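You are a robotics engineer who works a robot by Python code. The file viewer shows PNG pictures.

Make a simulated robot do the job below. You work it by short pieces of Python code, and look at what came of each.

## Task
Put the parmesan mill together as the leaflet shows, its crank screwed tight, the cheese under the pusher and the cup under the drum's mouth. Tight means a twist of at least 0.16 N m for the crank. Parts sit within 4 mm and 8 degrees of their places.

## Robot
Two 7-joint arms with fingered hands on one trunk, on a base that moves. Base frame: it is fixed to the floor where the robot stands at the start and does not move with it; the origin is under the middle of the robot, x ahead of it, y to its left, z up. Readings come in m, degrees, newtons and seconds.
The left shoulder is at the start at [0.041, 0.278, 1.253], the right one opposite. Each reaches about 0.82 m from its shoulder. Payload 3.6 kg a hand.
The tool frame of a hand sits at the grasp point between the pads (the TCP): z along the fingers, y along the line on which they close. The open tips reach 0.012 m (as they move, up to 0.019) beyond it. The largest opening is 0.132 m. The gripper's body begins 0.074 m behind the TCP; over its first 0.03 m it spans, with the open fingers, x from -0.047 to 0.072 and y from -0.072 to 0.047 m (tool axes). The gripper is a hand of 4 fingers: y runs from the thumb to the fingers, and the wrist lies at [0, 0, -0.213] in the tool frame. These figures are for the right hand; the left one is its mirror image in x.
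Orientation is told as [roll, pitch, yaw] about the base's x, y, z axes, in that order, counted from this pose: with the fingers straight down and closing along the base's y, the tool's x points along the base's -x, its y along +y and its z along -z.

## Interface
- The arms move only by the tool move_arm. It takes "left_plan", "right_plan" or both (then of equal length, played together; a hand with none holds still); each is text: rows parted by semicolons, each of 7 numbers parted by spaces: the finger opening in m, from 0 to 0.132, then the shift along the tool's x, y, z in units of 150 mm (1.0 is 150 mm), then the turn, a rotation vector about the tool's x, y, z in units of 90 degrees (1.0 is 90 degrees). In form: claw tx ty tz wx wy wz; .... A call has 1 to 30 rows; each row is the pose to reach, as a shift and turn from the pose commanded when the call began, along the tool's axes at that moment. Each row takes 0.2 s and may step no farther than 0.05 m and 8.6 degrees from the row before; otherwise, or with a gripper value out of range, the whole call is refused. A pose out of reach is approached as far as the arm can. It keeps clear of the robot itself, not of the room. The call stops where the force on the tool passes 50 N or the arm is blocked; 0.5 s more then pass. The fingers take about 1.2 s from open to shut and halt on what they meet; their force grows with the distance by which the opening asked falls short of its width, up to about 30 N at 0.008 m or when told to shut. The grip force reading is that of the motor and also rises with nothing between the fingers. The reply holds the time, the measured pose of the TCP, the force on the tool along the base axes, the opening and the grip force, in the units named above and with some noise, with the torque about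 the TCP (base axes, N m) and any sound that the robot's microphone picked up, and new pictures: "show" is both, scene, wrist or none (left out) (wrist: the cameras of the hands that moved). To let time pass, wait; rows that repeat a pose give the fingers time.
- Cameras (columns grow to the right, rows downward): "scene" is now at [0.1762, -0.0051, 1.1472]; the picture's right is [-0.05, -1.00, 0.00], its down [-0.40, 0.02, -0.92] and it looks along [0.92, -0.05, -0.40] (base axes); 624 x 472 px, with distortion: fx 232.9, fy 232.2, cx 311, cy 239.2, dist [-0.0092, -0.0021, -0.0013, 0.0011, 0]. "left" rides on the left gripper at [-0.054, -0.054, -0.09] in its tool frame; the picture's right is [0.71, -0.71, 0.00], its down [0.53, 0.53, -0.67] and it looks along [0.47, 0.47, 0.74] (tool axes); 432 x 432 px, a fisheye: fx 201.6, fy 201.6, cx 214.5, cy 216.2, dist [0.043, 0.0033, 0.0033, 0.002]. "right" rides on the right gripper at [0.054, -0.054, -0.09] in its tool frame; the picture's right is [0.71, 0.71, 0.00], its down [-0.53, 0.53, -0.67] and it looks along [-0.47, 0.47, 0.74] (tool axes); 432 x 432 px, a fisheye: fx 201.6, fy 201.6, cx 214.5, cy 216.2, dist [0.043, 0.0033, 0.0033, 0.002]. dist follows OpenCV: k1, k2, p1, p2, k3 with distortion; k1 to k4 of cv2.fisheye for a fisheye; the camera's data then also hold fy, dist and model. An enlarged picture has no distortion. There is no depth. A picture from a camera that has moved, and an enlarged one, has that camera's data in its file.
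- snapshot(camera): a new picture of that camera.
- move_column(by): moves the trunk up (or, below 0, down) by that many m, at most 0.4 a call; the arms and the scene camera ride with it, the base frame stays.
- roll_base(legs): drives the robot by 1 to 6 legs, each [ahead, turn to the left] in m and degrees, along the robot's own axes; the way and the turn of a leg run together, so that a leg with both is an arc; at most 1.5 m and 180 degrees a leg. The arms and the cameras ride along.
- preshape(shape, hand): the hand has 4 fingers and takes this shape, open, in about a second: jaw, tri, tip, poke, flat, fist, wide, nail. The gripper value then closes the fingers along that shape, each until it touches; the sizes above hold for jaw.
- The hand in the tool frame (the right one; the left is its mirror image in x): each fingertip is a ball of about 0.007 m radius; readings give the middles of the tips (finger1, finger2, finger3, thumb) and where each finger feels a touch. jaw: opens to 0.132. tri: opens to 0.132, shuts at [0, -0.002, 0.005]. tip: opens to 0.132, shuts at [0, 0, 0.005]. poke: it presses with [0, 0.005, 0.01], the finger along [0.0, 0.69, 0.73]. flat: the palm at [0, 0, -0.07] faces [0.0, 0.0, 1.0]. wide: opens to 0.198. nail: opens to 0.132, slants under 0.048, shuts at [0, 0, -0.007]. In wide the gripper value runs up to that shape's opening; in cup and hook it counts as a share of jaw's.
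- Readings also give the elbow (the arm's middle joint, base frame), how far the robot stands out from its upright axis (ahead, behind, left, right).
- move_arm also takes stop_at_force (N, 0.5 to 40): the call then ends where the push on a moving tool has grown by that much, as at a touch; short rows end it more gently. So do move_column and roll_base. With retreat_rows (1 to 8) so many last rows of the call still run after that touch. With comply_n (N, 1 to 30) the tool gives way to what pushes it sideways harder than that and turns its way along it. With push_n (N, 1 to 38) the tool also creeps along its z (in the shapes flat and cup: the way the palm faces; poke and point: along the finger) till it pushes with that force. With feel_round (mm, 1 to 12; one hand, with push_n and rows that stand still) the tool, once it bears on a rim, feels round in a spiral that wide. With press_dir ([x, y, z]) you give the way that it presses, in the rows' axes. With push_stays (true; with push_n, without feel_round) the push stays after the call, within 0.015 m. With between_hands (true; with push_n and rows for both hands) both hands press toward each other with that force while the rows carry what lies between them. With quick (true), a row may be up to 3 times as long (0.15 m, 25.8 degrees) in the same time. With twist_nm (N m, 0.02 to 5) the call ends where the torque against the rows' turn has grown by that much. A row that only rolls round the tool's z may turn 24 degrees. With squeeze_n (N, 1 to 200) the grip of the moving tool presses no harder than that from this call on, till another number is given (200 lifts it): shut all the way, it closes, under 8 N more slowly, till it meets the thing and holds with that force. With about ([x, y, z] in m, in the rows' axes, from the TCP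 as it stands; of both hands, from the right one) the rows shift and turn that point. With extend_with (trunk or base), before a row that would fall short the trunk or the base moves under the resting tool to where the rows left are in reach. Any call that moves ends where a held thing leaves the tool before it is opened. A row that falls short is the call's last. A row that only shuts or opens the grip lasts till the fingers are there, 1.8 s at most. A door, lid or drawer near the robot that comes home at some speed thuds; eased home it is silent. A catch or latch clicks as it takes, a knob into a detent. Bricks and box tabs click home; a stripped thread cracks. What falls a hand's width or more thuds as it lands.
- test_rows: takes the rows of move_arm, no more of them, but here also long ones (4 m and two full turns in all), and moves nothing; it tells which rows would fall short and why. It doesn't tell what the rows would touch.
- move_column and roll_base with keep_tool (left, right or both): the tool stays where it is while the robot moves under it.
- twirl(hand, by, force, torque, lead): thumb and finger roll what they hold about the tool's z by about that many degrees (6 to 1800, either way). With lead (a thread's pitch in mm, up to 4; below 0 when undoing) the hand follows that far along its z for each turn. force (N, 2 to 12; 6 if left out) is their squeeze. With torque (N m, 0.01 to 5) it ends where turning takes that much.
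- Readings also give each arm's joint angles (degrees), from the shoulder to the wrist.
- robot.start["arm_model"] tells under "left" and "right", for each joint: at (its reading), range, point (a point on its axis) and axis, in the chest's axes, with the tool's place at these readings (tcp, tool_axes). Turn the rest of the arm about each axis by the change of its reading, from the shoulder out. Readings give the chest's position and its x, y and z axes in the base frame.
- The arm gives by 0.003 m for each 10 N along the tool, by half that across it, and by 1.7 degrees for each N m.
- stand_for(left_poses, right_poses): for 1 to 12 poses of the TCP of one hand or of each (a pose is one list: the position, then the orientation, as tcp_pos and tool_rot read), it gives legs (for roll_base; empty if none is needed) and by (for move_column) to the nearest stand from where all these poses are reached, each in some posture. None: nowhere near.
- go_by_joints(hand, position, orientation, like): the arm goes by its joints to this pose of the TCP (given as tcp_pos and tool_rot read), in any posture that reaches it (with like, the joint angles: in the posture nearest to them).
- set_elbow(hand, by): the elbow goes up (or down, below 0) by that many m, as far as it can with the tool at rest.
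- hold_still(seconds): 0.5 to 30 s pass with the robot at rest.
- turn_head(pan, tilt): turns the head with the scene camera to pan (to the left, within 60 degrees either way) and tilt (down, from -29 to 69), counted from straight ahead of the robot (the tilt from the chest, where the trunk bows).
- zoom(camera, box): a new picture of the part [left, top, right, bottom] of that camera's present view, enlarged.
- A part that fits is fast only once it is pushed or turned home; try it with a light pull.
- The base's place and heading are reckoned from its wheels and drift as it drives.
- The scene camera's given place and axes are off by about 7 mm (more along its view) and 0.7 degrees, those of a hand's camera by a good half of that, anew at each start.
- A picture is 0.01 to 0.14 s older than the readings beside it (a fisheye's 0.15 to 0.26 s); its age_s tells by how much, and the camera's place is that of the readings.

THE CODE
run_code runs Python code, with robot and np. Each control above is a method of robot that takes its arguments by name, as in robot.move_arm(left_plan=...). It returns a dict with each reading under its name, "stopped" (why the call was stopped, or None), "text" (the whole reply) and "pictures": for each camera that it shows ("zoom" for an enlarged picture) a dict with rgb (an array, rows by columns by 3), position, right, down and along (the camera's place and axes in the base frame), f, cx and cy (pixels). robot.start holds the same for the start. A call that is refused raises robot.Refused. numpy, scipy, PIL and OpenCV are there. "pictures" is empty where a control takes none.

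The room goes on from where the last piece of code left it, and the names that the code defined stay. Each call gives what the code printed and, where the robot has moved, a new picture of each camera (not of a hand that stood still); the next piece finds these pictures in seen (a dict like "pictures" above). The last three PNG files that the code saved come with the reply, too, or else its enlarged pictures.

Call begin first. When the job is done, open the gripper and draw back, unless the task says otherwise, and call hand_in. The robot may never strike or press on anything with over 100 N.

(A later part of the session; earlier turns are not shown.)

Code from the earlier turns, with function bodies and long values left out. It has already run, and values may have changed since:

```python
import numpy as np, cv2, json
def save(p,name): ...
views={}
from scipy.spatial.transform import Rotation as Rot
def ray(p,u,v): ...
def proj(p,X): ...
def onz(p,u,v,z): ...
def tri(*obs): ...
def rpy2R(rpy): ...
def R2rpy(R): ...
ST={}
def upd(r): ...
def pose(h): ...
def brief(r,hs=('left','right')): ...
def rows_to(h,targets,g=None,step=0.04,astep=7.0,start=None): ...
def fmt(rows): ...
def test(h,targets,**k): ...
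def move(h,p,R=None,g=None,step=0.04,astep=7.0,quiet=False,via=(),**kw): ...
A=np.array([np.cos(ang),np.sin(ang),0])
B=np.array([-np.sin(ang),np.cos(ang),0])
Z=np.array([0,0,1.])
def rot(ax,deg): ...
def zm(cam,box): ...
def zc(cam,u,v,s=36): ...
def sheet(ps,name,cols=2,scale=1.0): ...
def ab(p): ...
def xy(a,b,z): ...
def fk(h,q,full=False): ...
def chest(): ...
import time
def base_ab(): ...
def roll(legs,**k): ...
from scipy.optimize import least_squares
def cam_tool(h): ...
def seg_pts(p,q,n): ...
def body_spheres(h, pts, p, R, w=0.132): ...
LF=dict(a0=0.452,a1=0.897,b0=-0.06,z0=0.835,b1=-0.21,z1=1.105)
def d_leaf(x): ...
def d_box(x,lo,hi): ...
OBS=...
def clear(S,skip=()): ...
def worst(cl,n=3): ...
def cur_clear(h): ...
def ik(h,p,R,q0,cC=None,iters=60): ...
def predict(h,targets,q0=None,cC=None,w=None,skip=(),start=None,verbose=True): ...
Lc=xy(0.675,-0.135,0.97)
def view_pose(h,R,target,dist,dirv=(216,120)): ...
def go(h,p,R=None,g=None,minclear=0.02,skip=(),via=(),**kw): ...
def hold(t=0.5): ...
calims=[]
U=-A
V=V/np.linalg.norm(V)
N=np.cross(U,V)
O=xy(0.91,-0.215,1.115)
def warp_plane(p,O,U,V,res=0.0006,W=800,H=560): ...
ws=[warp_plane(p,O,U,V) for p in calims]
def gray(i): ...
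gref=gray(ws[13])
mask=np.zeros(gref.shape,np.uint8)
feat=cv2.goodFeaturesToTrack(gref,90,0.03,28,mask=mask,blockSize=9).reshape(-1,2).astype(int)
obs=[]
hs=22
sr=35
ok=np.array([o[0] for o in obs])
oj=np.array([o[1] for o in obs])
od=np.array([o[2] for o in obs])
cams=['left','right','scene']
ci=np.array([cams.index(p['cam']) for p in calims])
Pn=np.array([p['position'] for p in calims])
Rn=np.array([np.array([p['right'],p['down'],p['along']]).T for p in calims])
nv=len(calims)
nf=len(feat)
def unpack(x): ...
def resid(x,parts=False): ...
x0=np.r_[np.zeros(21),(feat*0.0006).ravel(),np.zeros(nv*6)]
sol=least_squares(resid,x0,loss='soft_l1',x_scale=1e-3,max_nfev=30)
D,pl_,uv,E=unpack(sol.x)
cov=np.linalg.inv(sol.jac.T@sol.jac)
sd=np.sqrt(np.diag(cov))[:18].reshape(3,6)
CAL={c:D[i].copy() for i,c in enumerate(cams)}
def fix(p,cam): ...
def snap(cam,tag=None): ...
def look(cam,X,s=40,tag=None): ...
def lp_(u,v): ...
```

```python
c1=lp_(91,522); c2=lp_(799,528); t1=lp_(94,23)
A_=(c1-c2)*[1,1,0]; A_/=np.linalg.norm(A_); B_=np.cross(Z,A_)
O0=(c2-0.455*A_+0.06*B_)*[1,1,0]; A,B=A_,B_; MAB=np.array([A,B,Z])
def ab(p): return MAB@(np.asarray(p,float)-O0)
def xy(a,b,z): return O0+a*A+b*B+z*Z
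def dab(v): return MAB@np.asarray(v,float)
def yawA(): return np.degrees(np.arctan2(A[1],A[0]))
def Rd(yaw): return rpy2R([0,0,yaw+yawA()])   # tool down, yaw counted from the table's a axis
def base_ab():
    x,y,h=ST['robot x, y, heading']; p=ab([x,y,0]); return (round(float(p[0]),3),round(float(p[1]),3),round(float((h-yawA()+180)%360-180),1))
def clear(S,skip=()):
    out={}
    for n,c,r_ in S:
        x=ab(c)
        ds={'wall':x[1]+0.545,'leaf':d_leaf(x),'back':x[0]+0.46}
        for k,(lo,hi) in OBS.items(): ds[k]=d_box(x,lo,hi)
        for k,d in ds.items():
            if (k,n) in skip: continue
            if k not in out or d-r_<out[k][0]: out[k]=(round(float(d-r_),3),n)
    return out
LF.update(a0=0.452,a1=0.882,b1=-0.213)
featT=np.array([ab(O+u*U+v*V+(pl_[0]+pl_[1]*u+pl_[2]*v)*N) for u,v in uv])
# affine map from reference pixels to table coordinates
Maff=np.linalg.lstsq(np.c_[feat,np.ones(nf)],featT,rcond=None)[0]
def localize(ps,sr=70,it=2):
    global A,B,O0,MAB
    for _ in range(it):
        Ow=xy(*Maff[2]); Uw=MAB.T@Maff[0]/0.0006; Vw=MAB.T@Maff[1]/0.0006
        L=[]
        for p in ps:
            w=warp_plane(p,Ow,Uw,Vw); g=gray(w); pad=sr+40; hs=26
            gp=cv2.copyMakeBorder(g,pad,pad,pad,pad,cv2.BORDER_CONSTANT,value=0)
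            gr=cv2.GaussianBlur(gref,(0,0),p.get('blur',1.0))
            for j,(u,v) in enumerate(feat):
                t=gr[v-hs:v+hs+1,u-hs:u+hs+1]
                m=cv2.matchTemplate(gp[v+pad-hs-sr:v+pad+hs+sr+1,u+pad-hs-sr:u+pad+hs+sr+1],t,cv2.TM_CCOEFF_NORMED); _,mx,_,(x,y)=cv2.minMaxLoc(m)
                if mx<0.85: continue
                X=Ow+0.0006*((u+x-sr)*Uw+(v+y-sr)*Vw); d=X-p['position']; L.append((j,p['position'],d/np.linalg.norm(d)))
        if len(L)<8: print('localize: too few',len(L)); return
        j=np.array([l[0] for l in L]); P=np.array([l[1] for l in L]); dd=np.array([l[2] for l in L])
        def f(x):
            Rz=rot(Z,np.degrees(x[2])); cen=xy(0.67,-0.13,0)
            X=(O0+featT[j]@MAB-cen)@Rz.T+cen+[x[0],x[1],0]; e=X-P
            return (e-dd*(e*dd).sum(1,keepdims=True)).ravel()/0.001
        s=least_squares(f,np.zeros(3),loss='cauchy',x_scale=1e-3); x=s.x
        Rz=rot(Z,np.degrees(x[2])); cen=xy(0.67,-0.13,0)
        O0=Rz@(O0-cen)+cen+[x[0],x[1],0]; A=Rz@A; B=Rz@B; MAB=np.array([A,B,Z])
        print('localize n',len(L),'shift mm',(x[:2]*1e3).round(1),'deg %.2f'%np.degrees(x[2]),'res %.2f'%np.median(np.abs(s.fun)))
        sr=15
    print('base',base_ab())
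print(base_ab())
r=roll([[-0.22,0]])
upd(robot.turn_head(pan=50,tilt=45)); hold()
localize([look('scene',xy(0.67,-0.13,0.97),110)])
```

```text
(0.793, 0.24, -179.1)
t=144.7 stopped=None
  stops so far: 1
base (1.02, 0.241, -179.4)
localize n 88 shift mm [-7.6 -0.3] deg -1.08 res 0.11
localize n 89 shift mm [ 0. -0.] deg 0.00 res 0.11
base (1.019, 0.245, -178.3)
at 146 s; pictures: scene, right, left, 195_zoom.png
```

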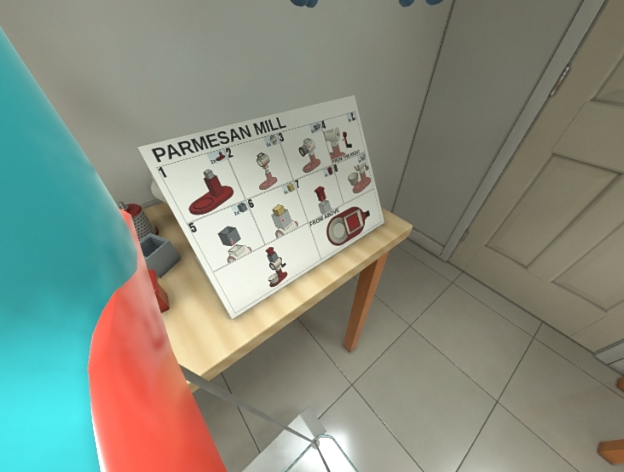

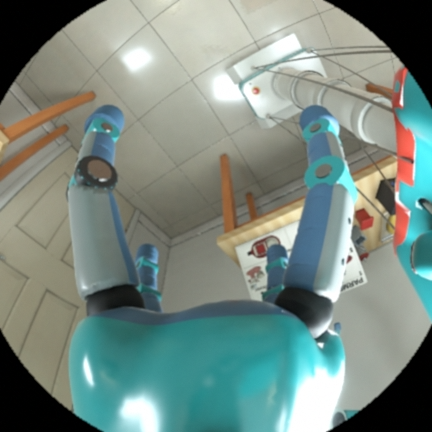

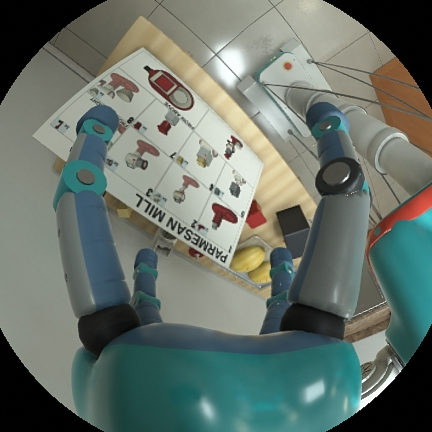

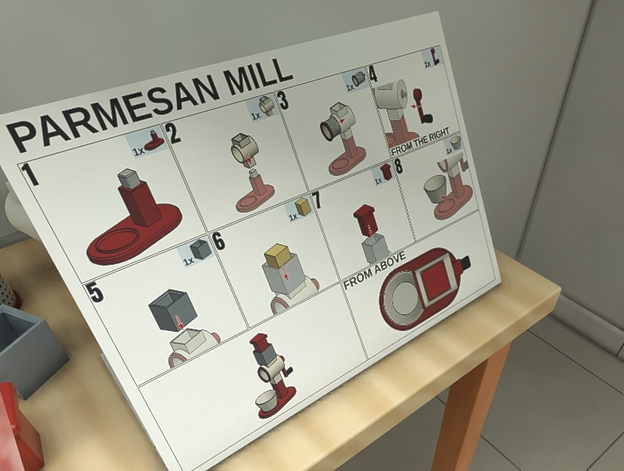

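```python
def toT(p):
    q=dict(p); q['position']=ab(p['position'])
    for k in('right','down','along'): q[k]=dab(p[k])
    if 'tcp' in p: q['tcp']={h:(ab(v[0]),MAB@v[1]) for h,v in p['tcp'].items()}
    return q
def poseT(h):
    p,R=pose(h); return ab(p),MAB@R
def down(y): return rpy2R([0,0,y])
def goT(h,p,R=None,via=(),**kw):
    return go(h,xy(*p),None if R is None else MAB.T@R,via=[(xy(*a),None if b is None else MAB.T@b) for a,b in via],**kw)
def predT(h,tg,**k): return predict(h,[(xy(*a),None if b is None else MAB.T@b) for a,b in tg],**k)
def lookT(cam,X,s=40,tag=None):
    z=toT(look(cam,xy(*X),s))
    if tag: views[tag]=z
    return z
def snapT(cam,tag=None):
    z=toT(snap(cam))
    if tag: views[tag]=z
    return z
print(poseT('left')[0],R2rpy(poseT('left')[1]))
predT('left',[((0.70,-0.33,1.25),down(180)),((0.70,-0.33,1.16),down(180))])
goT('left',(0.70,-0.33,1.22),down(180))
goT('left',(0.70,-0.34,1.16),down(180)); hold()
s=snapT('left','sv1')
```

```text
[ 0.6523 -0.0371  1.2504] [   0.       -0.1    -178.5647]
left pred err 0.0000 q [ 101.  108. -118.  105.  -77.   69.  -83.] elbow [ 0.973 -0.334  1.468] [(0.058, 'leaf', 'finger'), (0.134, 'wall', 'finger'), (0.223, 'gus', 'finger')]
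left at [ 0.703  -0.3331  1.2188] err 0.0045 rot err 0.3 F [0.2, -0.3, 0.5] w 0.1303 q [  99.  112. -106.  104.  -75.   81.  -84.] [(0.111, 'leaf', 'finger'), (0.131, 'wall', 'finger')]  
left at [ 0.697  -0.339   1.1599] err 0.0032 rot err 0.3 F [-0.1, 0.1, 0.3] w 0.1303 q [  92.  108. -110.  103.  -76.   70.  -85.] [(0.065, 'leaf', 'finger'), (0.125, 'wall', 'finger')]
at 150 s; pictures: scene, left
```

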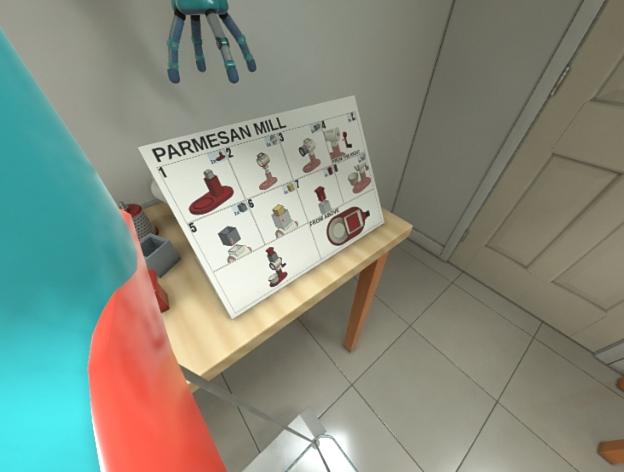

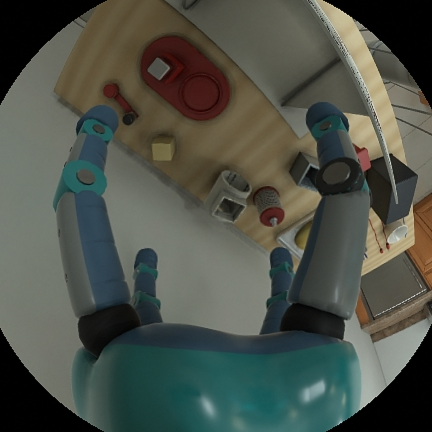

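```python
POST=np.array([0.60,-0.34,0.92]); HOU=np.array([0.84,-0.45,0.89])
lookT('left',HOU,36,'h1'); lookT('left',(0.62,-0.34,0.87),55,'p1')
goT('left',(0.62,-0.35,1.07),down(180),g=0.11); hold()
lookT('left',POST,40,'p2'); lookT('left',HOU,36,'h2')
goT('left',(0.62,-0.36,1.05),down(100)); hold()
lookT('left',POST,40,'p3')
sheet([views[k] for k in('p1','p2','p3','h1','h2')],'a.png',3,1.4)
```

```text
left at [ 0.6211 -0.3483  1.0724] err 0.0031 rot err 0.1 F [0.3, -0.4, -0.1] w 0.0904 q [  82.   88. -114.   82.  -68.   56.  -91.] [(0.075, 'leaf', 'knuckle'), (0.136, 'wall', 'finger')]  
left at [ 0.6192 -0.3604  1.0486] err 0.0016 rot err 0.5 F [-1.1, -0.7, -0.7] w 0.1087 q [  70.   86. -102.   78.  -70.   58. -172.] [(0.065, 'leaf', 'cam'), (0.115, 'wall', 'finger')]
at 155 s; pictures: scene, left, a.png
```

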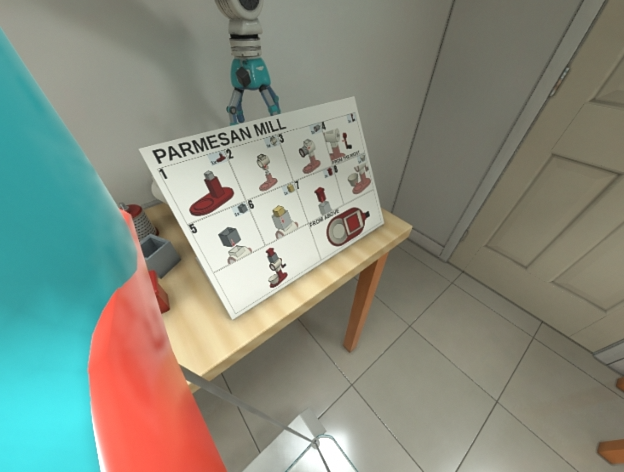

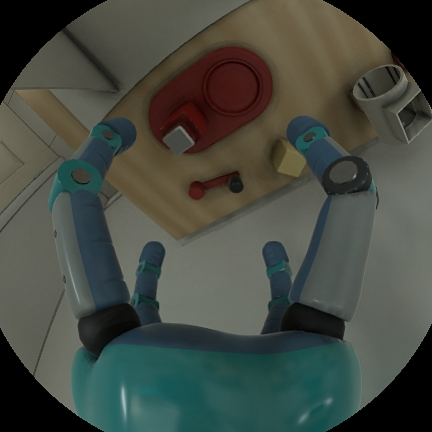

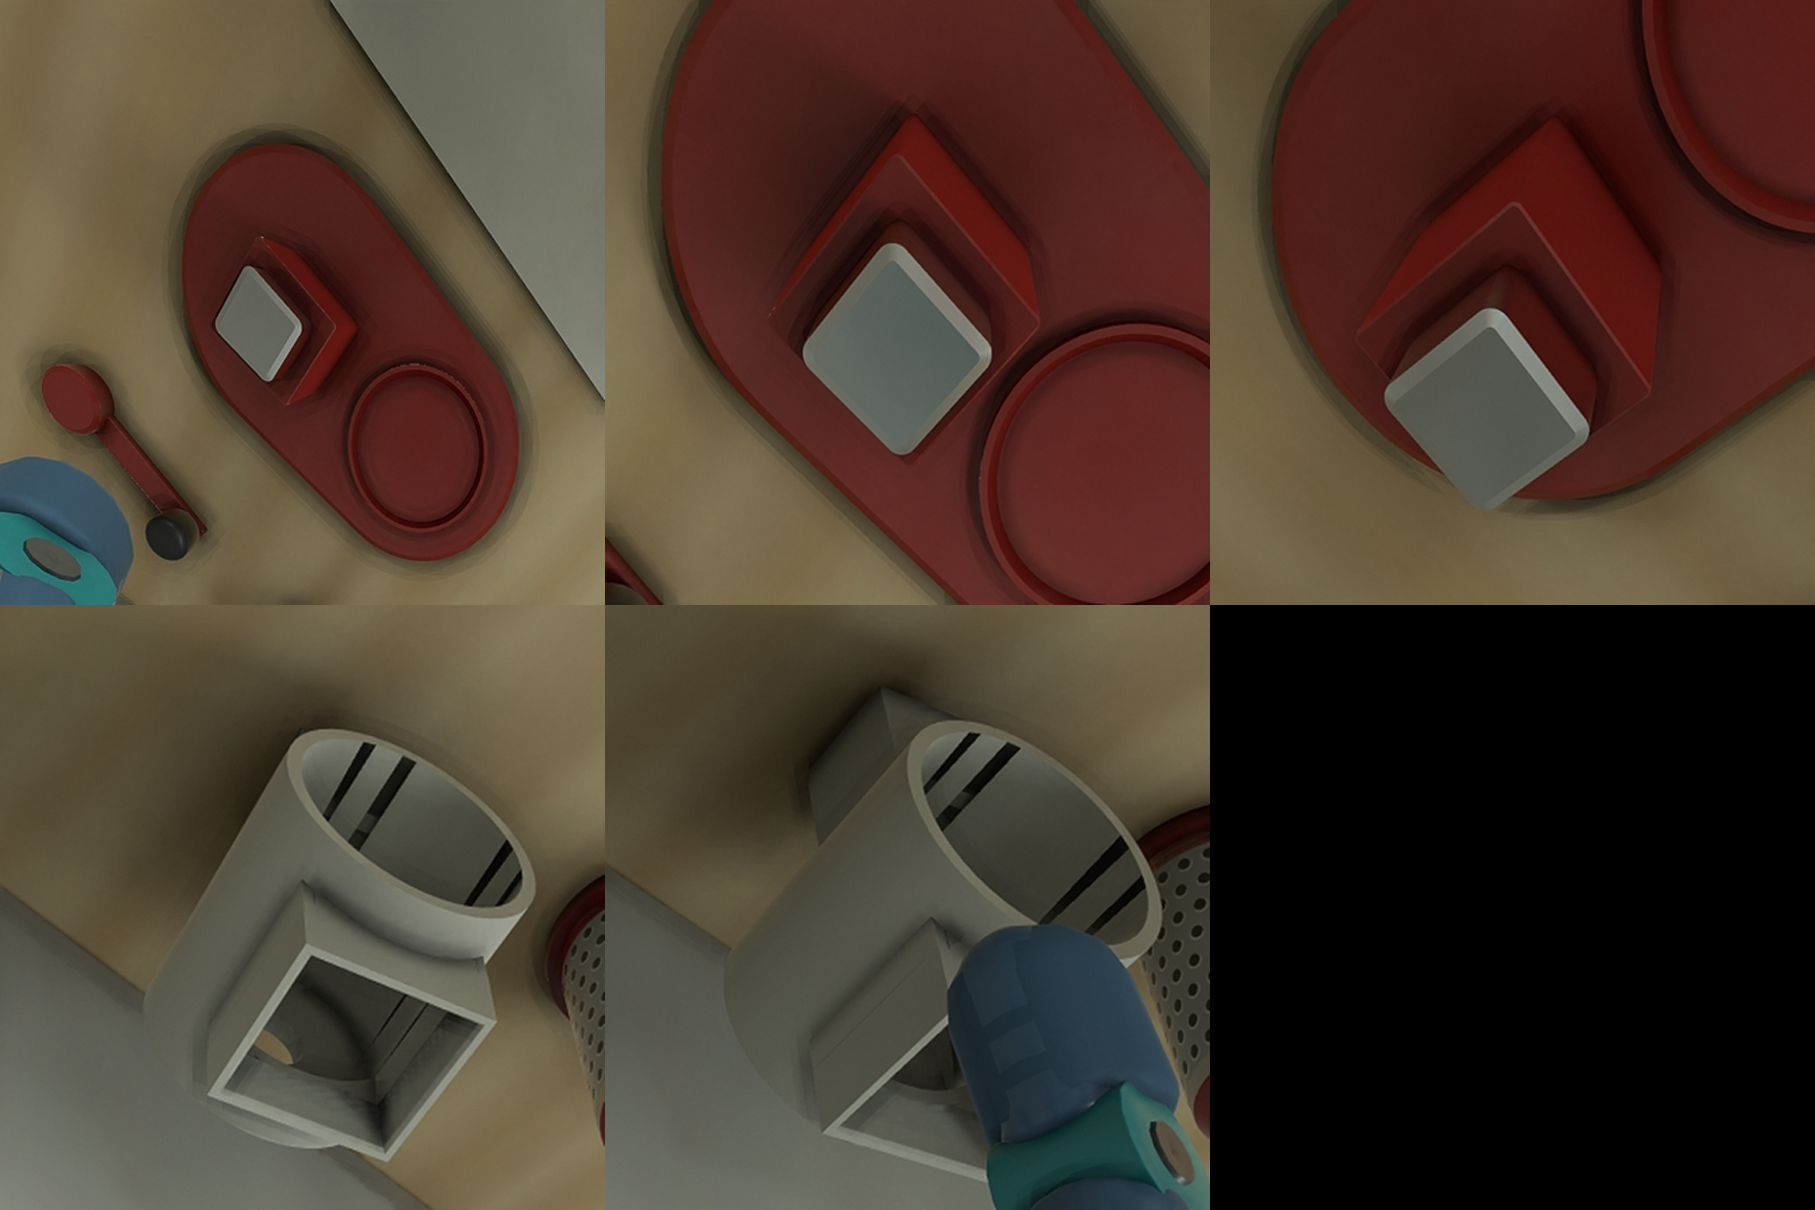

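```python
CRK=np.array([0.555,-0.455,0.85]); CHE=np.array([0.695,-0.47,0.85]); DRU=np.array([0.965,-0.41,0.875]); HOP=np.array([0.94,-0.28,0.865]); PUS=np.array([0.985,-0.175,0.865])
lookT('left',CRK,40,'k1')
goT('left',(0.64,-0.37,1.05),down(225),g=0.12); hold()
lookT('left',CHE,36,'c1'); lookT('left',HOU,42,'h3'); lookT('left',POST,40,'p4')
goT('left',(0.66,-0.38,1.05),down(320)); hold()
lookT('left',POST,42,'p5'); lookT('left',CRK,36,'k2')
goT('left',(0.84,-0.40,1.06),down(400)); hold()
lookT('left',HOU,50,'h4')
sheet([views[k] for k in('k1','c1','h3','p4','p5','k2','h4')],'a.png',3,1.4)
```

```text
left at [ 0.6377 -0.369   1.0494] err 0.0025 rot err 0.2 F [-0.3, 0.0, 0.2] w 0.1194 q [  74.   89. -110.   81.  -69.   54.  -49.] [(0.108, 'leaf', 'knuckle'), (0.12, 'wall', 'finger')]  
left at [ 0.6614 -0.3818  1.0519] err 0.0030 rot err 0.2 F [-0.8, 0.8, -0.1] w 0.1194 q [  82.   92. -121.   84.  -65.   50.   43.] [(0.051, 'wall', 'cam'), (0.117, 'leaf', 'knuckle')]  
left at [ 0.8401 -0.3996  1.061 ] err 0.0011 rot err 0.3 F [-0.6, 0.5, -0.7] w 0.1194 q [  79.  121. -123.  106.  -79.   48.  119.] [(0.084, 'wall', 'finger'), (0.135, 'leaf', 'knuckle')]
at 167 s; pictures: scene, left, a.png
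```

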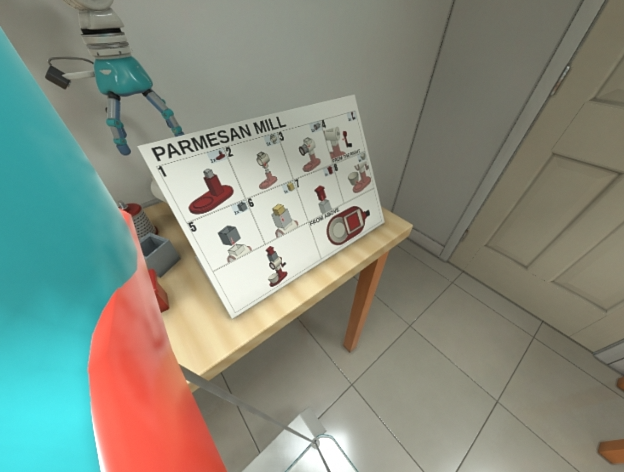

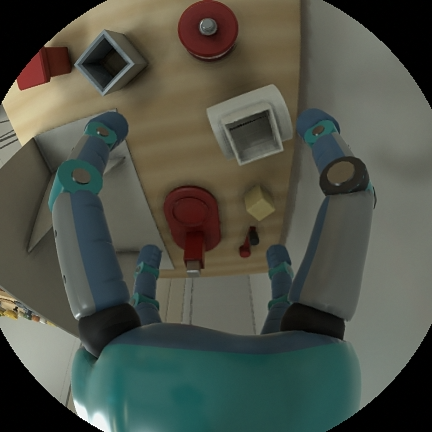

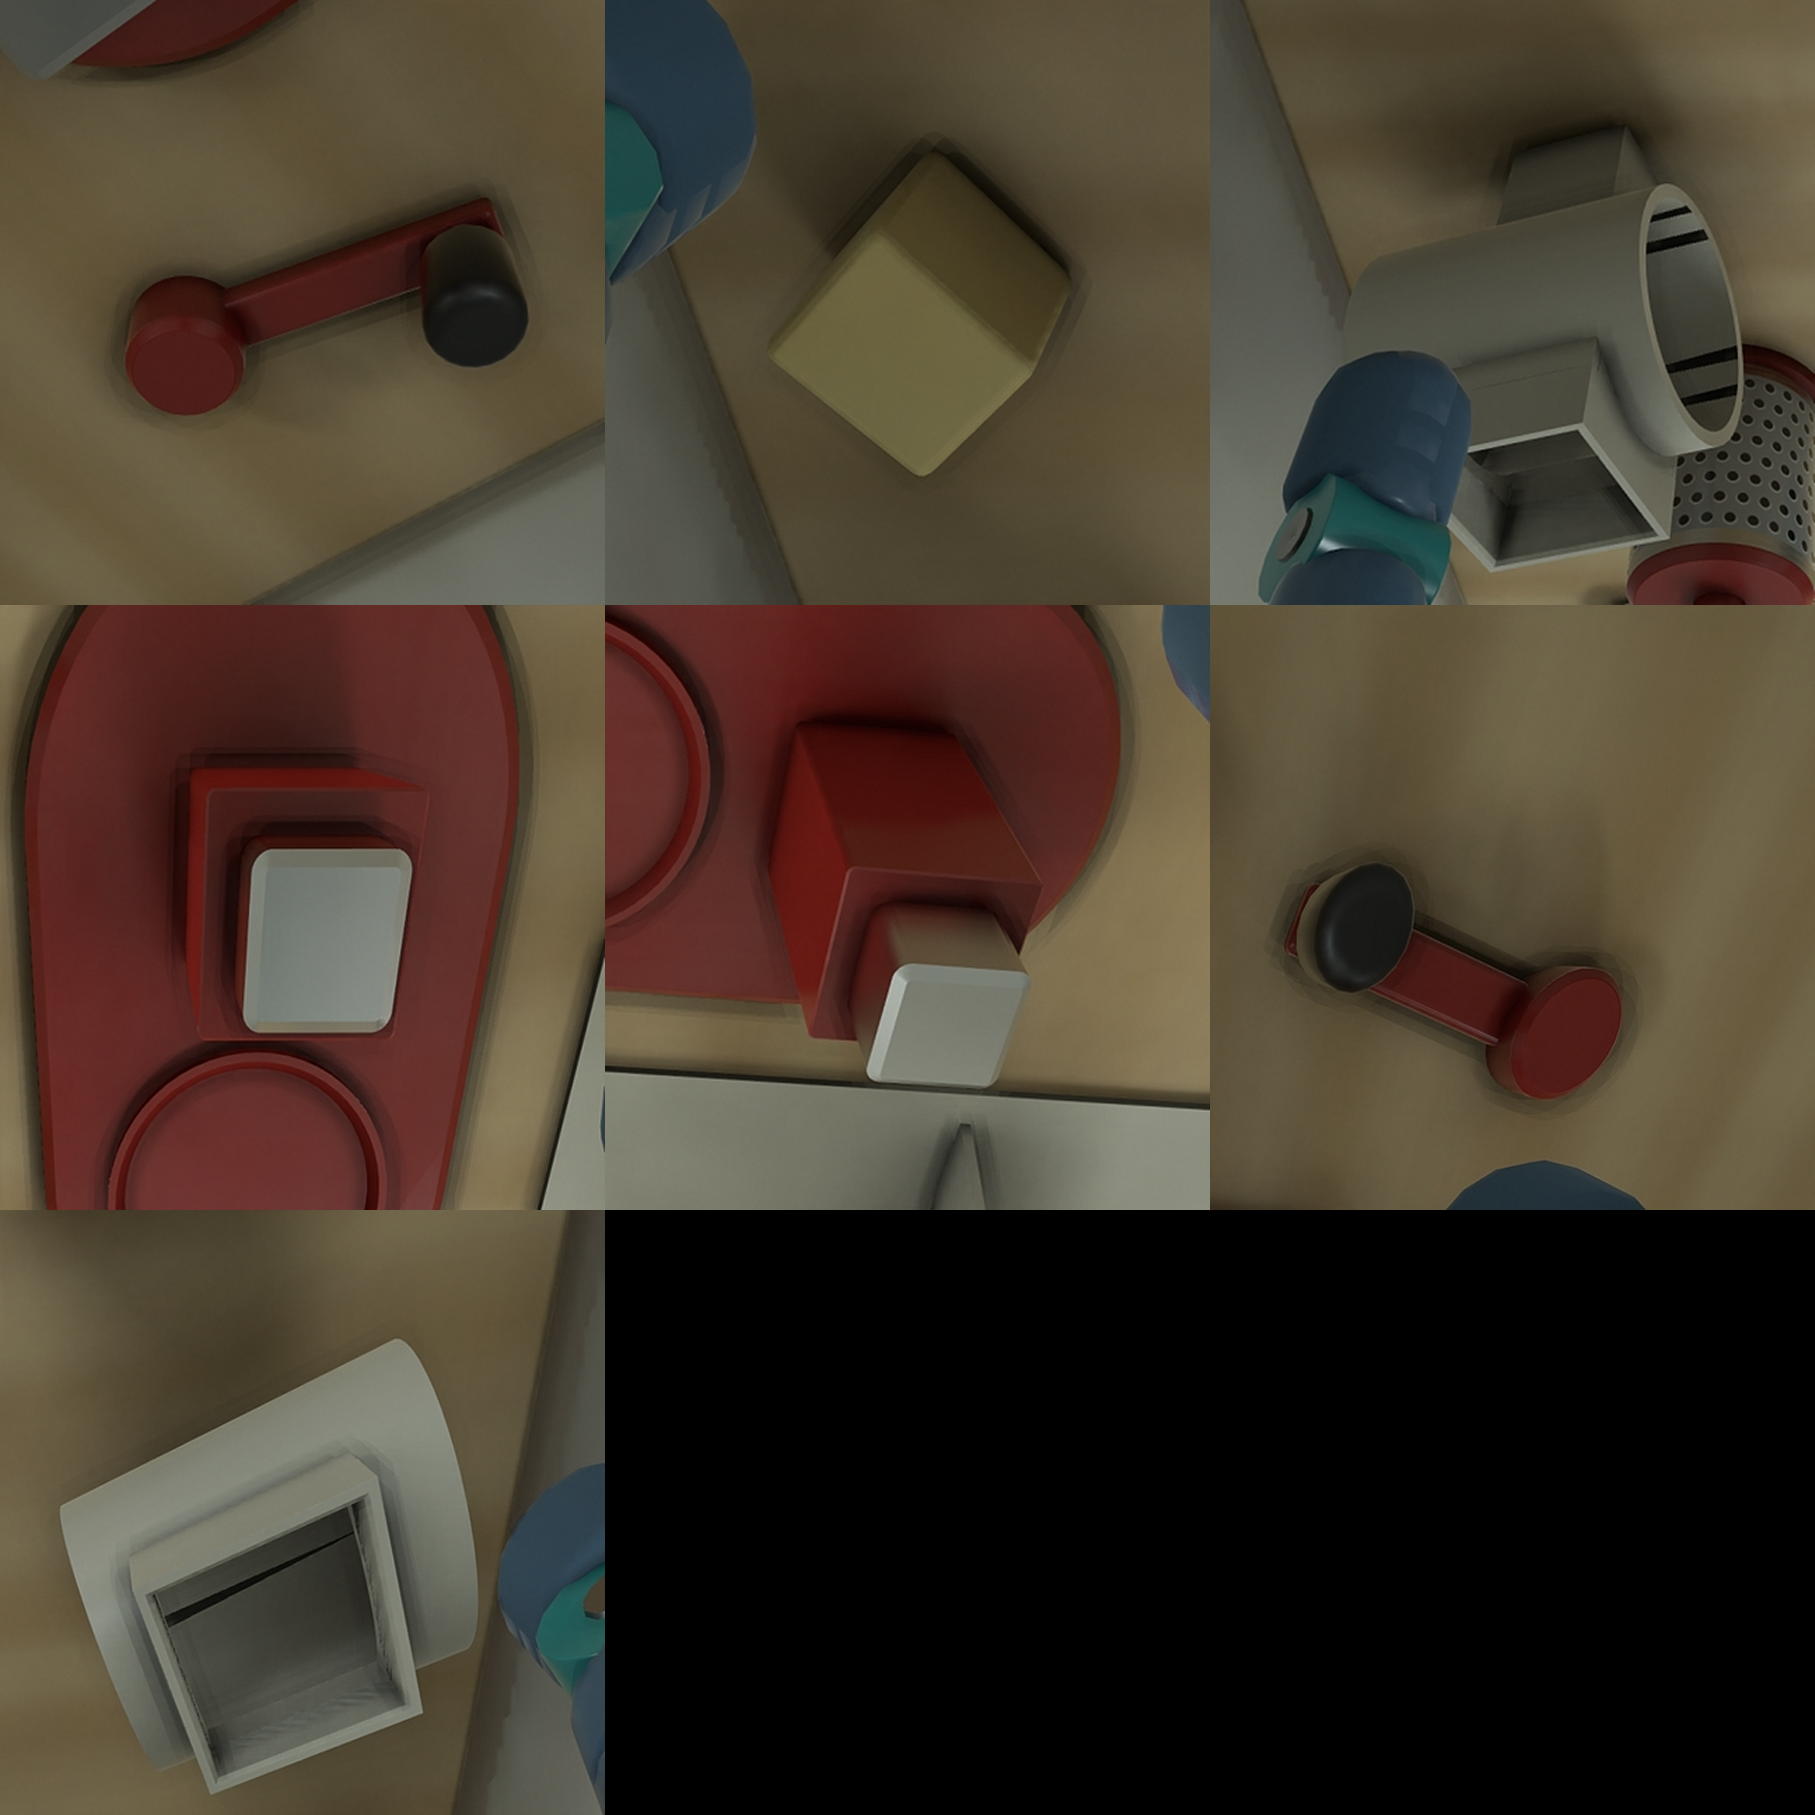

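```python
def pk(tag,x,y,sc=1.4):
    p=views[tag]; H,W=np.asarray(p['rgb']).shape[:2]; cw,ch=int(round(W*sc)),int(round(H*sc))
    return (p,((x%cw)+0.5)/sc-0.5,((y%ch)+0.5)/sc-0.5)
T_=lambda *o: tri(*[pk(*x) for x in o])
n1=T_(('h1',308,943),('h3',1583,424),('h4',211,1794)); n2=T_(('h1',497,1021),('h3',1670,539),('h4',146,1592))
n3=T_(('h1',388,1161),('h3',1492,572),('h4',370,1493)); n4=T_(('h1',208,1095),('h2',821,1133),('h4',423,1712))
for n in(n1,n2,n3,n4): print('neck',n)
print('foot',onz(*pk('h2',882,687),0.833),onz(*pk('h3',1627,127),0.833),onz(*pk('h3',1514,152),0.833),onz(*pk('h2',808,768),0.833))
print('post -a+b',T_(('p2',900,152),('p3',1355,333),('p4',430,790)))
print('post +a+b',T_(('p2',1041,323),('p3',1516,199),('p4',394,1038),('p5',809,1037)))
print('post +a-b',T_(('p3',1653,393),('p4',197,1040),('p5',849,866)))
print('post -a-b',T_(('p2',768,315),('p4',206,788),('p5',1043,882)))
print('tenon top',T_(('p2',897,352),('p3',1486,412),('p4',323,945),('p5',950,1028)))
print('crank hub top',T_(('k1',184,372),('k2',1566,1037)),'knob top',T_(('k1',476,325),('k2',1365,930)))
s=snapT('left','sv2')
print('wall',onz(s,300,60,0.833),onz(s,288,250,0.833))
lookT('left',DRU,40,'d1'); lookT('left',HOP,45,'o1'); lookT('left',CHE,30,'c2'); lookT('left',(0.62,-0.34,0.87),45,'p6')
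sheet([views[k] for k in('d1','o1','c2','p6')],'a.png',2,1.4)
```

```text
neck (array([ 0.8103, -0.4249,  0.9547]), [0.0018, 0.0005, 0.0022])
neck (array([ 0.8569, -0.4105,  0.9549]), [0.0026, 0.0015, 0.004])
neck (array([ 0.8704, -0.4555,  0.9567]), [0.0017, 0.0003, 0.0017])
neck (array([ 0.8255, -0.4726,  0.9543]), [0.0017, 0.0002, 0.0017])
foot [ 0.8256 -0.4329  0.833 ] [ 0.8272 -0.4306  0.833 ] [ 0.8371 -0.4664  0.833 ] [ 0.8346 -0.4662  0.833 ]
post -a+b (array([ 0.5772, -0.32  ,  0.9251]), [0.0003, 0.0005, 0.0007])
post +a+b (array([ 0.612 , -0.3205,  0.9256]), [0.0004, 0.0006, 0.0008, 0.0006])
post +a-b (array([ 0.6119, -0.3561,  0.9257]), [0.0004, 0.0004, 0.0004])
post -a-b (array([ 0.5761, -0.3551,  0.924 ]), [0.0003, 0.0002, 0.0003])
tenon top (array([ 0.594 , -0.338 ,  0.9475]), [0.0002, 0.0006, 0.0004, 0.0009])
crank hub top (array([ 0.5275, -0.4442,  0.8616]), [0.0003, 0.0003]) knob top (array([ 0.5935, -0.4598,  0.8811]), [0.0004, 0.0004])
wall [ 0.9174 -0.5336  0.833 ] [ 0.4932 -0.5638  0.833 ]
at 167 s; pictures: a.png
```

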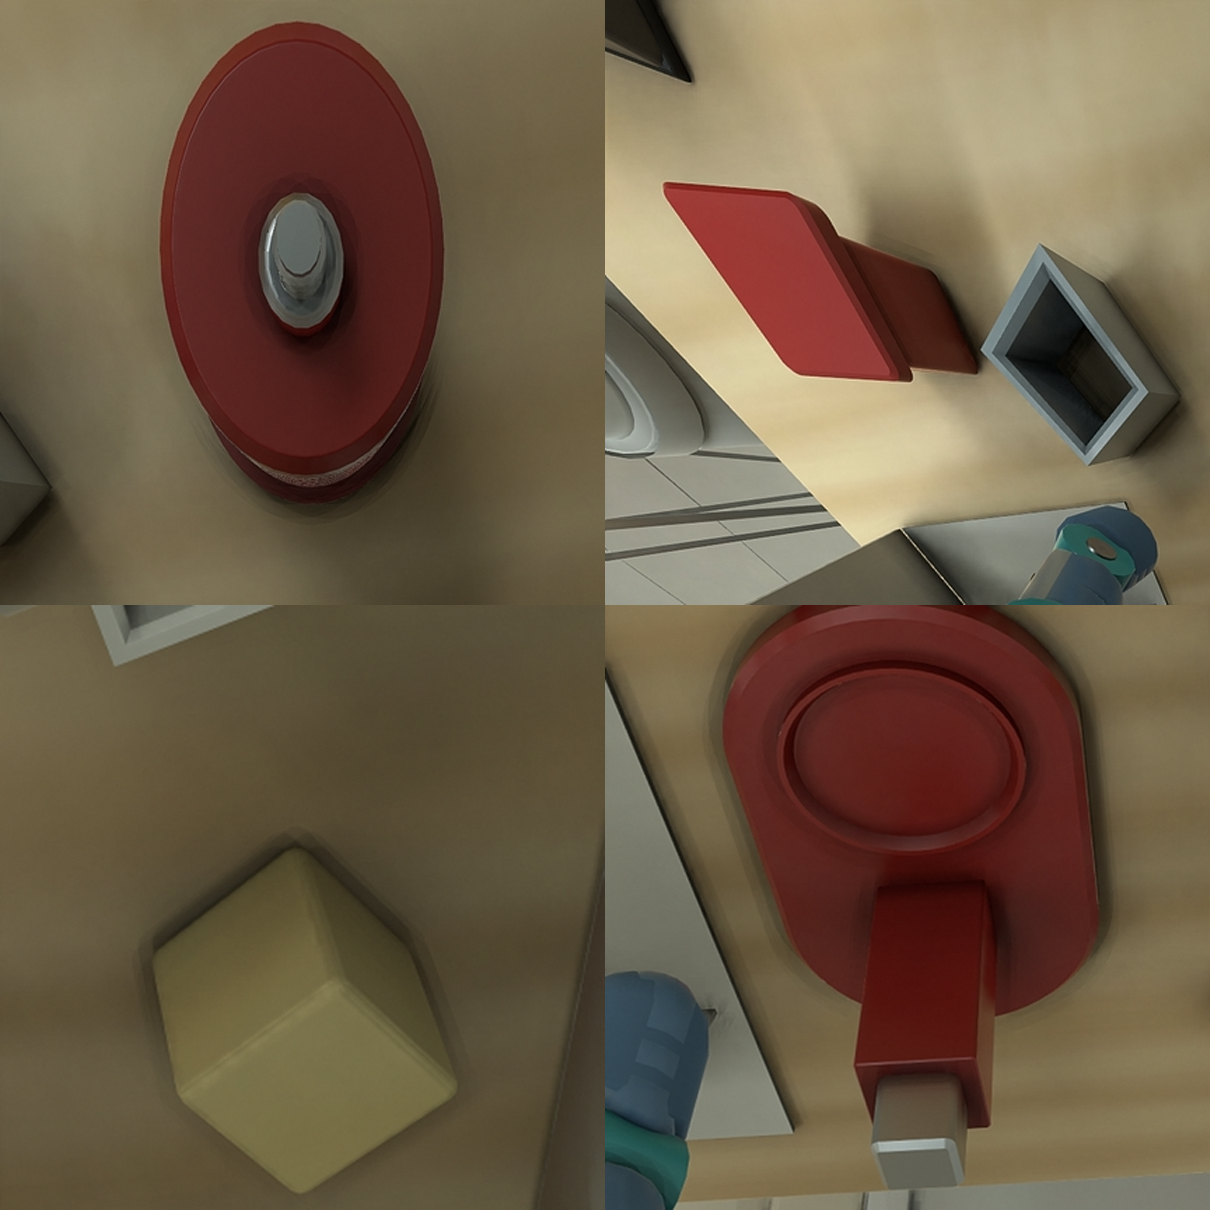

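```python
for o in [(('h1',308,943),('h3',1583,424)),(('h1',497,1021),('h3',1670,539)),(('h1',388,1161),('h3',1492,572)),(('h1',208,1095),('h2',821,1133))]:
    X,r_=T_(*o); print(X,r_,'in h4',(proj(views['h4'],X)+0.5)*1.4+[0,1210])
print('foot',T_(('h2',882,687),('h3',1627,127)))
print('leaflet plate corner',onz(*pk('o1',1127,502),0.842))
print('cheese',T_(('c1',935,148),('c2',432,990)),T_(('c1',1071,280),('c2',154,952)))
print('post foot',T_(('p2',913,112),('p4',360,769)),T_(('p3',1555,115),('p6',877,888),('p5',769,870)))
for k in('h1','h2','h3','h4','p2','p3','p4','p5','p6'):
    p=views[k]; t,R=p['tcp']['left']; Rc=np.array([p['right'],p['down'],p['along']]).T
    print(k,R.T@(p['position']-t),Rot.from_matrix(R.T@Rc).as_rotvec(degrees=True).round(2),p['f'],p['age_s'])
```

```text
[ 0.8108 -0.424   0.9543] [0.0007, 0.0007] in h4 [ 198.3493 1789.9289]
[ 0.8575 -0.4086  0.9546] [0.0006, 0.0006] in h4 [ 117.5615 1585.8795]
[ 0.873  -0.4558  0.9545] [0.0006, 0.0006] in h4 [ 362.5169 1471.6357]
[ 0.8262 -0.4723  0.9534] [0.0009, 0.0009] in h4 [ 414.4513 1705.19  ]
foot (array([ 0.8164, -0.4279,  0.8451]), [0.0003, 0.0003])
leaflet plate corner [ 0.8738 -0.2578  0.842 ]
cheese (array([ 0.6638, -0.4879,  0.8275]), [0.0166, 0.0166]) (array([ 0.6859, -0.4437,  0.8416]), [0.0012, 0.0012])
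post foot (array([ 0.5767, -0.3203,  0.8605]), [0.0001, 0.0001]) (array([ 0.6116, -0.3217,  0.8552]), [0.001, 0.0012, 0.0003])
h1 [-0.0497 -0.0556 -0.0859] [-39.89  16.51 -42.51] 1166.3 0.237
h2 [-0.0504 -0.0528 -0.0844] [-39.84  16.57 -42.48] 1127.3 0.222
h3 [-0.0493 -0.053  -0.0877] [-39.93  16.51 -42.54] 950.5 0.244
h4 [-0.05   -0.0521 -0.0867] [-39.86  16.53 -42.6 ] 632.0 0.22
p2 [-0.0504 -0.0528 -0.0844] [-39.84  16.57 -42.48] 803.9 0.222
p3 [-0.0521 -0.0537 -0.0867] [-39.88  16.58 -42.62] 859.5 0.232
p4 [-0.0493 -0.053  -0.0877] [-39.93  16.51 -42.54] 733.3 0.244
p5 [-0.0498 -0.053  -0.0858] [-39.87  16.27 -42.59] 910.3 0.223
p6 [-0.05   -0.0521 -0.0867] [-39.86  16.53 -42.6 ] 916.2 0.22
at 167 s; pictures: none, as the robot has not moved
```

```python
t0=time.time()
L=[robot.snapshot(camera='left') for _ in range(6)]
print(time.time()-t0,list(L[0].keys()))
print(np.array([l['pictures']['left']['position'] for l in L]))
print(np.array([l['pictures']['left']['along'] for l in L]))
t0=time.time()
L=[robot.hold_still(seconds=0.5) for _ in range(6)]
print(time.time()-t0)
print(np.array([l['left_tcp_pos']+l['left_tool_rot']+l['left_contact_force'] for l in L]))
print(np.array([l['left_joint angles']+l['chest position'] for l in L]))
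```

```text
5.432788133621216 ['stopped', 'text', 'taken', 'pictures']
[[0.9615 0.0647 1.1502]
 [0.9615 0.0647 1.1502]
 [0.9615 0.0647 1.1502]
 [0.9615 0.0647 1.1502]
 [0.9615 0.0647 1.1502]
 [0.9615 0.0647 1.1502]]
[[-0.6179 -0.2502 -0.7454]
 [-0.6179 -0.2502 -0.7454]
 [-0.6179 -0.2502 -0.7454]
 [-0.6179 -0.2502 -0.7454]
 [-0.6179 -0.2502 -0.7454]
 [-0.6179 -0.2502 -0.7454]]
3.484647035598755
[[ 0.8918  0.0362  1.0593 -0.2     0.1    66.7     0.3     0.2     0.1   ]
 [ 0.8917  0.0362  1.0593 -0.2     0.1    66.7    -0.7     0.      0.3   ]
 [ 0.8917  0.0362  1.0593 -0.2     0.1    66.7     0.     -0.7     0.1   ]
 [ 0.8917  0.0362  1.0593 -0.2     0.1    66.7     0.6    -0.2    -0.1   ]
 [ 0.8917  0.0362  1.0593 -0.2     0.1    66.7    -0.2    -0.3     0.1   ]
 [ 0.8917  0.0362  1.0593 -0.2     0.1    66.7    -0.2    -1.4     0.5   ]]
[[  78.8     121.1    -123.2     106.4     -78.8      47.7     118.7       0.7583    0.6917    1.3603]
 [  78.8     121.1    -123.2     106.4     -78.8      47.7     118.7       0.7583    0.6917    1.3603]
 [  78.8     121.1    -123.2     106.4     -78.8      47.7     118.7       0.7583    0.6917    1.3603]
 [  78.8     121.1    -123.2     106.4     -78.8      47.7     118.7       0.7583    0.6917    1.3603]
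 [  78.8     121.1    -123.2     106.4     -78.8      47.7     118.7       0.7583    0.6917    1.3603]
 [  78.8     121.1    -123.2     106.4     -78.8      47.7     118.7       0.7583    0.6917    1.3603]]
at 170 s; pictures: scene
```

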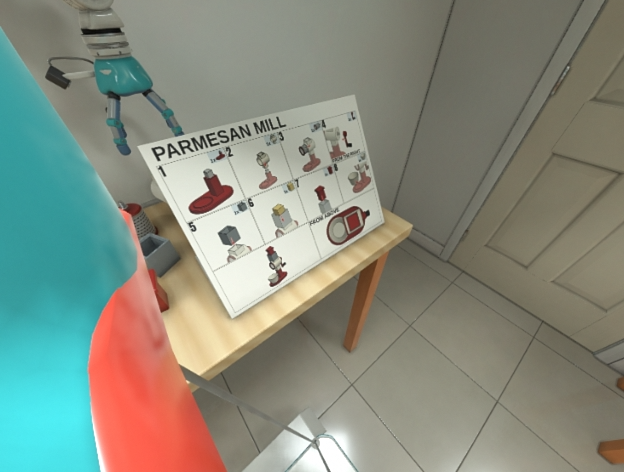

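```python
from scipy.ndimage import map_coordinates, gaussian_filter
ZT=0.842
print('wall',[onz(*pk(*o),ZT)[:2].round(4) for o in [('h1',5,889),('h1',425,1206),('c1',672,255),('c1',800,600),('h4',569,1214),('h4',453,1810),('k1',250,602),('k1',600,420)]])
# ---- generic edge model: list of (points, tangents) in object frame + convex solids for occlusion
def seg(p,q,n=10,m=0.12):
    p=np.array(p,float);q=np.array(q,float); t=np.linspace(m,1-m,n)[:,None]
    return p+(q-p)*t, np.tile((q-p)/np.linalg.norm(q-p),(n,1))
def rect(hx,hy,z,n=8,cx=0,cy=0,m=0.12):
    c=[(cx+hx,cy+hy,z),(cx-hx,cy+hy,z),(cx-hx,cy-hy,z),(cx+hx,cy-hy,z)]
    return [seg(c[i],c[(i+1)%4],n,m) for i in range(4)]
def verts(hx,hy,z0,z1,n=5): return [seg((sx*hx,sy*hy,z0),(sx*hx,sy*hy,z1),n) for sx in(1,-1) for sy in(1,-1)]
def basis(ax):
    ax=np.array(ax,float); ax/=np.linalg.norm(ax); u=np.cross(ax,[0,0,1.] if abs(ax[2])<0.9 else [0,1.,0]); u/=np.linalg.norm(u); return ax,u,np.cross(ax,u)
def circ(c,ax,r,n=36):
    ax,u,v=basis(ax); t=np.linspace(0,2*np.pi,n,endpoint=False)[:,None]
    return np.array(c)+r*(np.cos(t)*u+np.sin(t)*v), -np.sin(t)*u+np.cos(t)*v
def sil(c0,c1,r,cam,n=8):
    c0=np.array(c0,float);c1=np.array(c1,float); ax=(c1-c0)/np.linalg.norm(c1-c0); d=cam-c0; d=d-ax*(d@ax); L=np.linalg.norm(d); d/=L; e=np.cross(ax,d)
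    k=min(r/L,0.999); out=[]
    for s in(1,-1):
        o=r*(k*d+s*np.sqrt(1-k*k)*e); out.append(seg(c0+o,c1+o,n))
    return out
def occl(P,cam,solids,eps=0.0007):
    t=np.r_[np.linspace(0.002,0.03,15),np.linspace(0.033,0.16,40)]
    d=cam-P; L=np.linalg.norm(d,axis=1,keepdims=True); d=d/L
    X=P[:,None,:]+d[:,None,:]*t[None,:,None]; hid=np.zeros(X.shape[:2],bool)
    for s in solids:
        if s[0]=='box': hid|=((X>np.array(s[1])+eps)&(X<np.array(s[2])-eps)).all(2)
        else:
            c0=np.array(s[1],float);c1=np.array(s[2],float);Lx=np.linalg.norm(c1-c0);ax=(c1-c0)/Lx; w=(X-c0)@ax
            hid|=(w>eps)&(w<Lx-eps)&(np.linalg.norm(X-c0-w[...,None]*ax,axis=2)<s[3]-eps)
    return (hid&(t[None,:]<L)).any(1)
PK=['x','y','z','rx','ry','yaw']
def objT(P): return np.array([P['x'],P['y'],P['z']]), Rot.from_euler('xyz',[P.get('rx',0),P.get('ry',0),P['yaw']],degrees=True).as_matrix()
def model_pts(model,P,p,dc=0):
    t,R=objT(P); cam=R.T@(p['position']+dc-t); E,S=model(P,cam)
    X=np.vstack([e[0] for e in E]); Tn=np.vstack([e[1] for e in E])
    return X,Tn,S,cam,t,R
def fingermask(p):
    if '_fm' not in p:
        im=np.asarray(p['rgb']).astype(int); m=((im[...,2]-im[...,0]>18)&(im[...,2]>1.45*im[...,0])).astype(np.uint8)
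        p['_fm']=cv2.dilate(cv2.morphologyEx(m,cv2.MORPH_OPEN,np.ones((3,3),np.uint8)),np.ones((9,9),np.uint8))
    return p['_fm']
def fit(model,P,free,ps,rad=(14,8,5,3,3),sig=0.0008,prior={},show=None,sc=1.4,cols=3,verbose=True):
    P=dict(P); P0=dict(P); dC=np.zeros((len(ps),3)); unit=np.array([30. if k in('rx','ry','yaw') else 1 for k in free])*10
    unit=np.array([300. if k in('rx','ry','yaw') else 1 for k in free])
    ims=[gaussian_filter(np.sqrt(np.asarray(p['rgb']).astype(float)),(0.9,0.9,0)) for p in ps]
    for rd in rad:
        M=[]
        for k,p in enumerate(ps):
            X,Tn,S,cam,t,R=model_pts(model,P,p,dC[k]); vis=~occl(X,cam,S)
            Xw=X@R.T+t-dC[k]; uv=proj(p,Xw); tn=proj(p,Xw+1e-4*Tn@R.T)-uv; tn/=np.linalg.norm(tn,axis=1,keepdims=True)+1e-12; nr=np.c_[-tn[:,1],tn[:,0]]
            H,W=ims[k].shape[:2]; vis&=(uv[:,0]>3)&(uv[:,0]<W-4)&(uv[:,1]>3)&(uv[:,1]<H-4)&((Xw-p['position'])@p['along']>0.01)
            idx=np.where(vis)[0]
            if p.get('mask',True): idx=idx[fingermask(p)[uv[idx,1].astype(int),uv[idx,0].astype(int)]==0]
            s=np.arange(-rd-1,rd+1.01,0.5); prof=0
            for o in(-2,0,2):
                Q=uv[idx,None,:]+nr[idx,None,:]*s[None,:,None]+o*tn[idx,None,:]
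                prof=prof+np.stack([map_coordinates(ims[k][...,c],[Q[...,1],Q[...,0]],order=1,mode='nearest') for c in range(3)],-1)/3
            g=np.linalg.norm(prof[:,2:]-prof[:,:-2],axis=2); ss=s[1:-1]
            pk_=np.zeros_like(g,bool); pk_[:,1:-1]=(g[:,1:-1]>=g[:,2:])&(g[:,1:-1]>=g[:,:-2])
            score=np.where(pk_,np.minimum(g,1.0)**0.7*np.exp(-0.5*(ss/(0.8*rd))**2),0); j=score.argmax(1); gm=g[np.arange(len(idx)),j]; good=(gm>0.12)&(score.max(1)>0)
            j=np.clip(j,1,len(ss)-2); ar=np.arange(len(idx)); den=g[ar,j-1]-2*g[ar,j]+g[ar,j+1]; off=ss[j]+0.25*(g[ar,j-1]-g[ar,j+1])/np.where(np.abs(den)>1e-9,den,-1)
            M.append((idx[good],(uv[idx]+nr[idx]*off[:,None])[good],nr[idx][good]))
        def f(x):
            Q=dict(P); Q.update({k:x[i]*unit[i] for i,k in enumerate(free)}); d=x[len(free):].reshape(-1,3); out=[]
            for k,p in enumerate(ps):
                X,_,_,_,t,R=model_pts(model,Q,p,d[k]); idx,tg,nr=M[k]
                e=((proj(p,X[idx]@R.T+t-d[k])-tg)*nr).sum(1) if len(idx) else np.zeros(0)
                c=max(0.7,rd/5); out.append(np.sign(e)*c*np.sqrt(np.log1p((e/c)**2))/1.5)
            out.append((d/sig).ravel()); out.append([(Q[k]-P0[k])/prior.get(k,20 if k in('rx','ry','yaw') else 0.03) for k in free])
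            return np.concatenate(out)
        x0=np.r_[[P[k]/unit[i] for i,k in enumerate(free)],dC.ravel()]
        s=least_squares(f,x0,x_scale=1e-3,diff_step=None,max_nfev=15)
        P.update({k:float(s.x[i]*unit[i]) for i,k in enumerate(free)}); dC=s.x[len(free):].reshape(-1,3)
    sd=np.sqrt(np.diag(np.linalg.inv(s.jac.T@s.jac)))[:len(free)]*unit
    if verbose:
        print(' '.join(f'{k}={P[k]:.4f}({sd[i]:.4f})' if unit[i]==1 else f'{k}={P[k]:.2f}({sd[i]:.2f})' for i,k in enumerate(free)))
        print(' n',[len(m[0]) for m in M],'view shifts mm',(dC*1e3).round(1).tolist())
    if show: sheet([overlay(model,P,p,dC[k],sc) for k,p in enumerate(ps)],show,cols)
    return P
def overlay(model,P,p,dc=0,sc=1.4,im=None,col=(0,255,0),gain=1.3):
    if im is None: im=cv2.resize(np.clip(np.asarray(p['rgb']).astype(float)*gain,0,255).astype(np.uint8),None,fx=sc,fy=sc,interpolation=cv2.INTER_CUBIC)
    X,Tn,S,cam,t,R=model_pts(model,P,p,dc); vis=~occl(X,cam,S); uv=(proj(p,X@R.T+t-dc)+0.5)*sc-0.5
    for (u,v),o in zip(uv,vis):
        if o and abs(u)<5000 and abs(v)<5000: cv2.circle(im,(int(u*16),int(v*16)),22,col,-1,cv2.LINE_AA,4)
    return im
# housing frame: origin at the middle of the foot's underside, x toward the mouth
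def m_hou(P,cam):
    h=P['hax']; n=P['neck']/2; f=P['foot']/2
    E=rect(n,n,P['H'],cx=P['nx'])+[circ((P['xm'],0,h),(1,0,0),P['R']),circ((P['xm'],0,h),(1,0,0),P['Ri']),circ((-P['xb'],0,h),(1,0,0),P['R'])]
    E+=sil((P['xm'],0,h),(-P['xb'],0,h),P['R'],cam)+rect(f,f,0)+verts(f,f,0,0.025)
    E+=[(a+[P['nx'],0,0],b) for a,b in verts(n,n,h+0.026,P['H'])]
    S=[('cyl',(P['xm'],0,h),(-P['xb'],0,h),P['R']),('box',(-f,-f,0),(f,f,h)),('box',(P['nx']-n,-n,h),(P['nx']+n,n,P['H']))]
    return E,S
HP=dict(x=0.8405,y=-0.4405,z=ZT,yaw=108,hax=0.06,neck=0.049,foot=0.036,H=0.113,nx=0,xm=0.037,xb=0.04,R=0.034,Ri=0.031)
hv=[views[k] for k in('h1','h2','h3','h4')]
sheet([overlay(m_hou,HP,p) for p in hv],'a.png',2)
```

```text
wall [array([ 0.7943, -0.526 ]), array([ 0.985 , -0.5266]), array([ 0.6796, -0.5274]), array([ 0.7694, -0.5275]), array([ 0.9022, -0.5301]), array([ 0.7333, -0.5298]), array([ 0.4832, -0.5278]), array([ 0.5942, -0.5272])]
at 170 s; pictures: a.png
```

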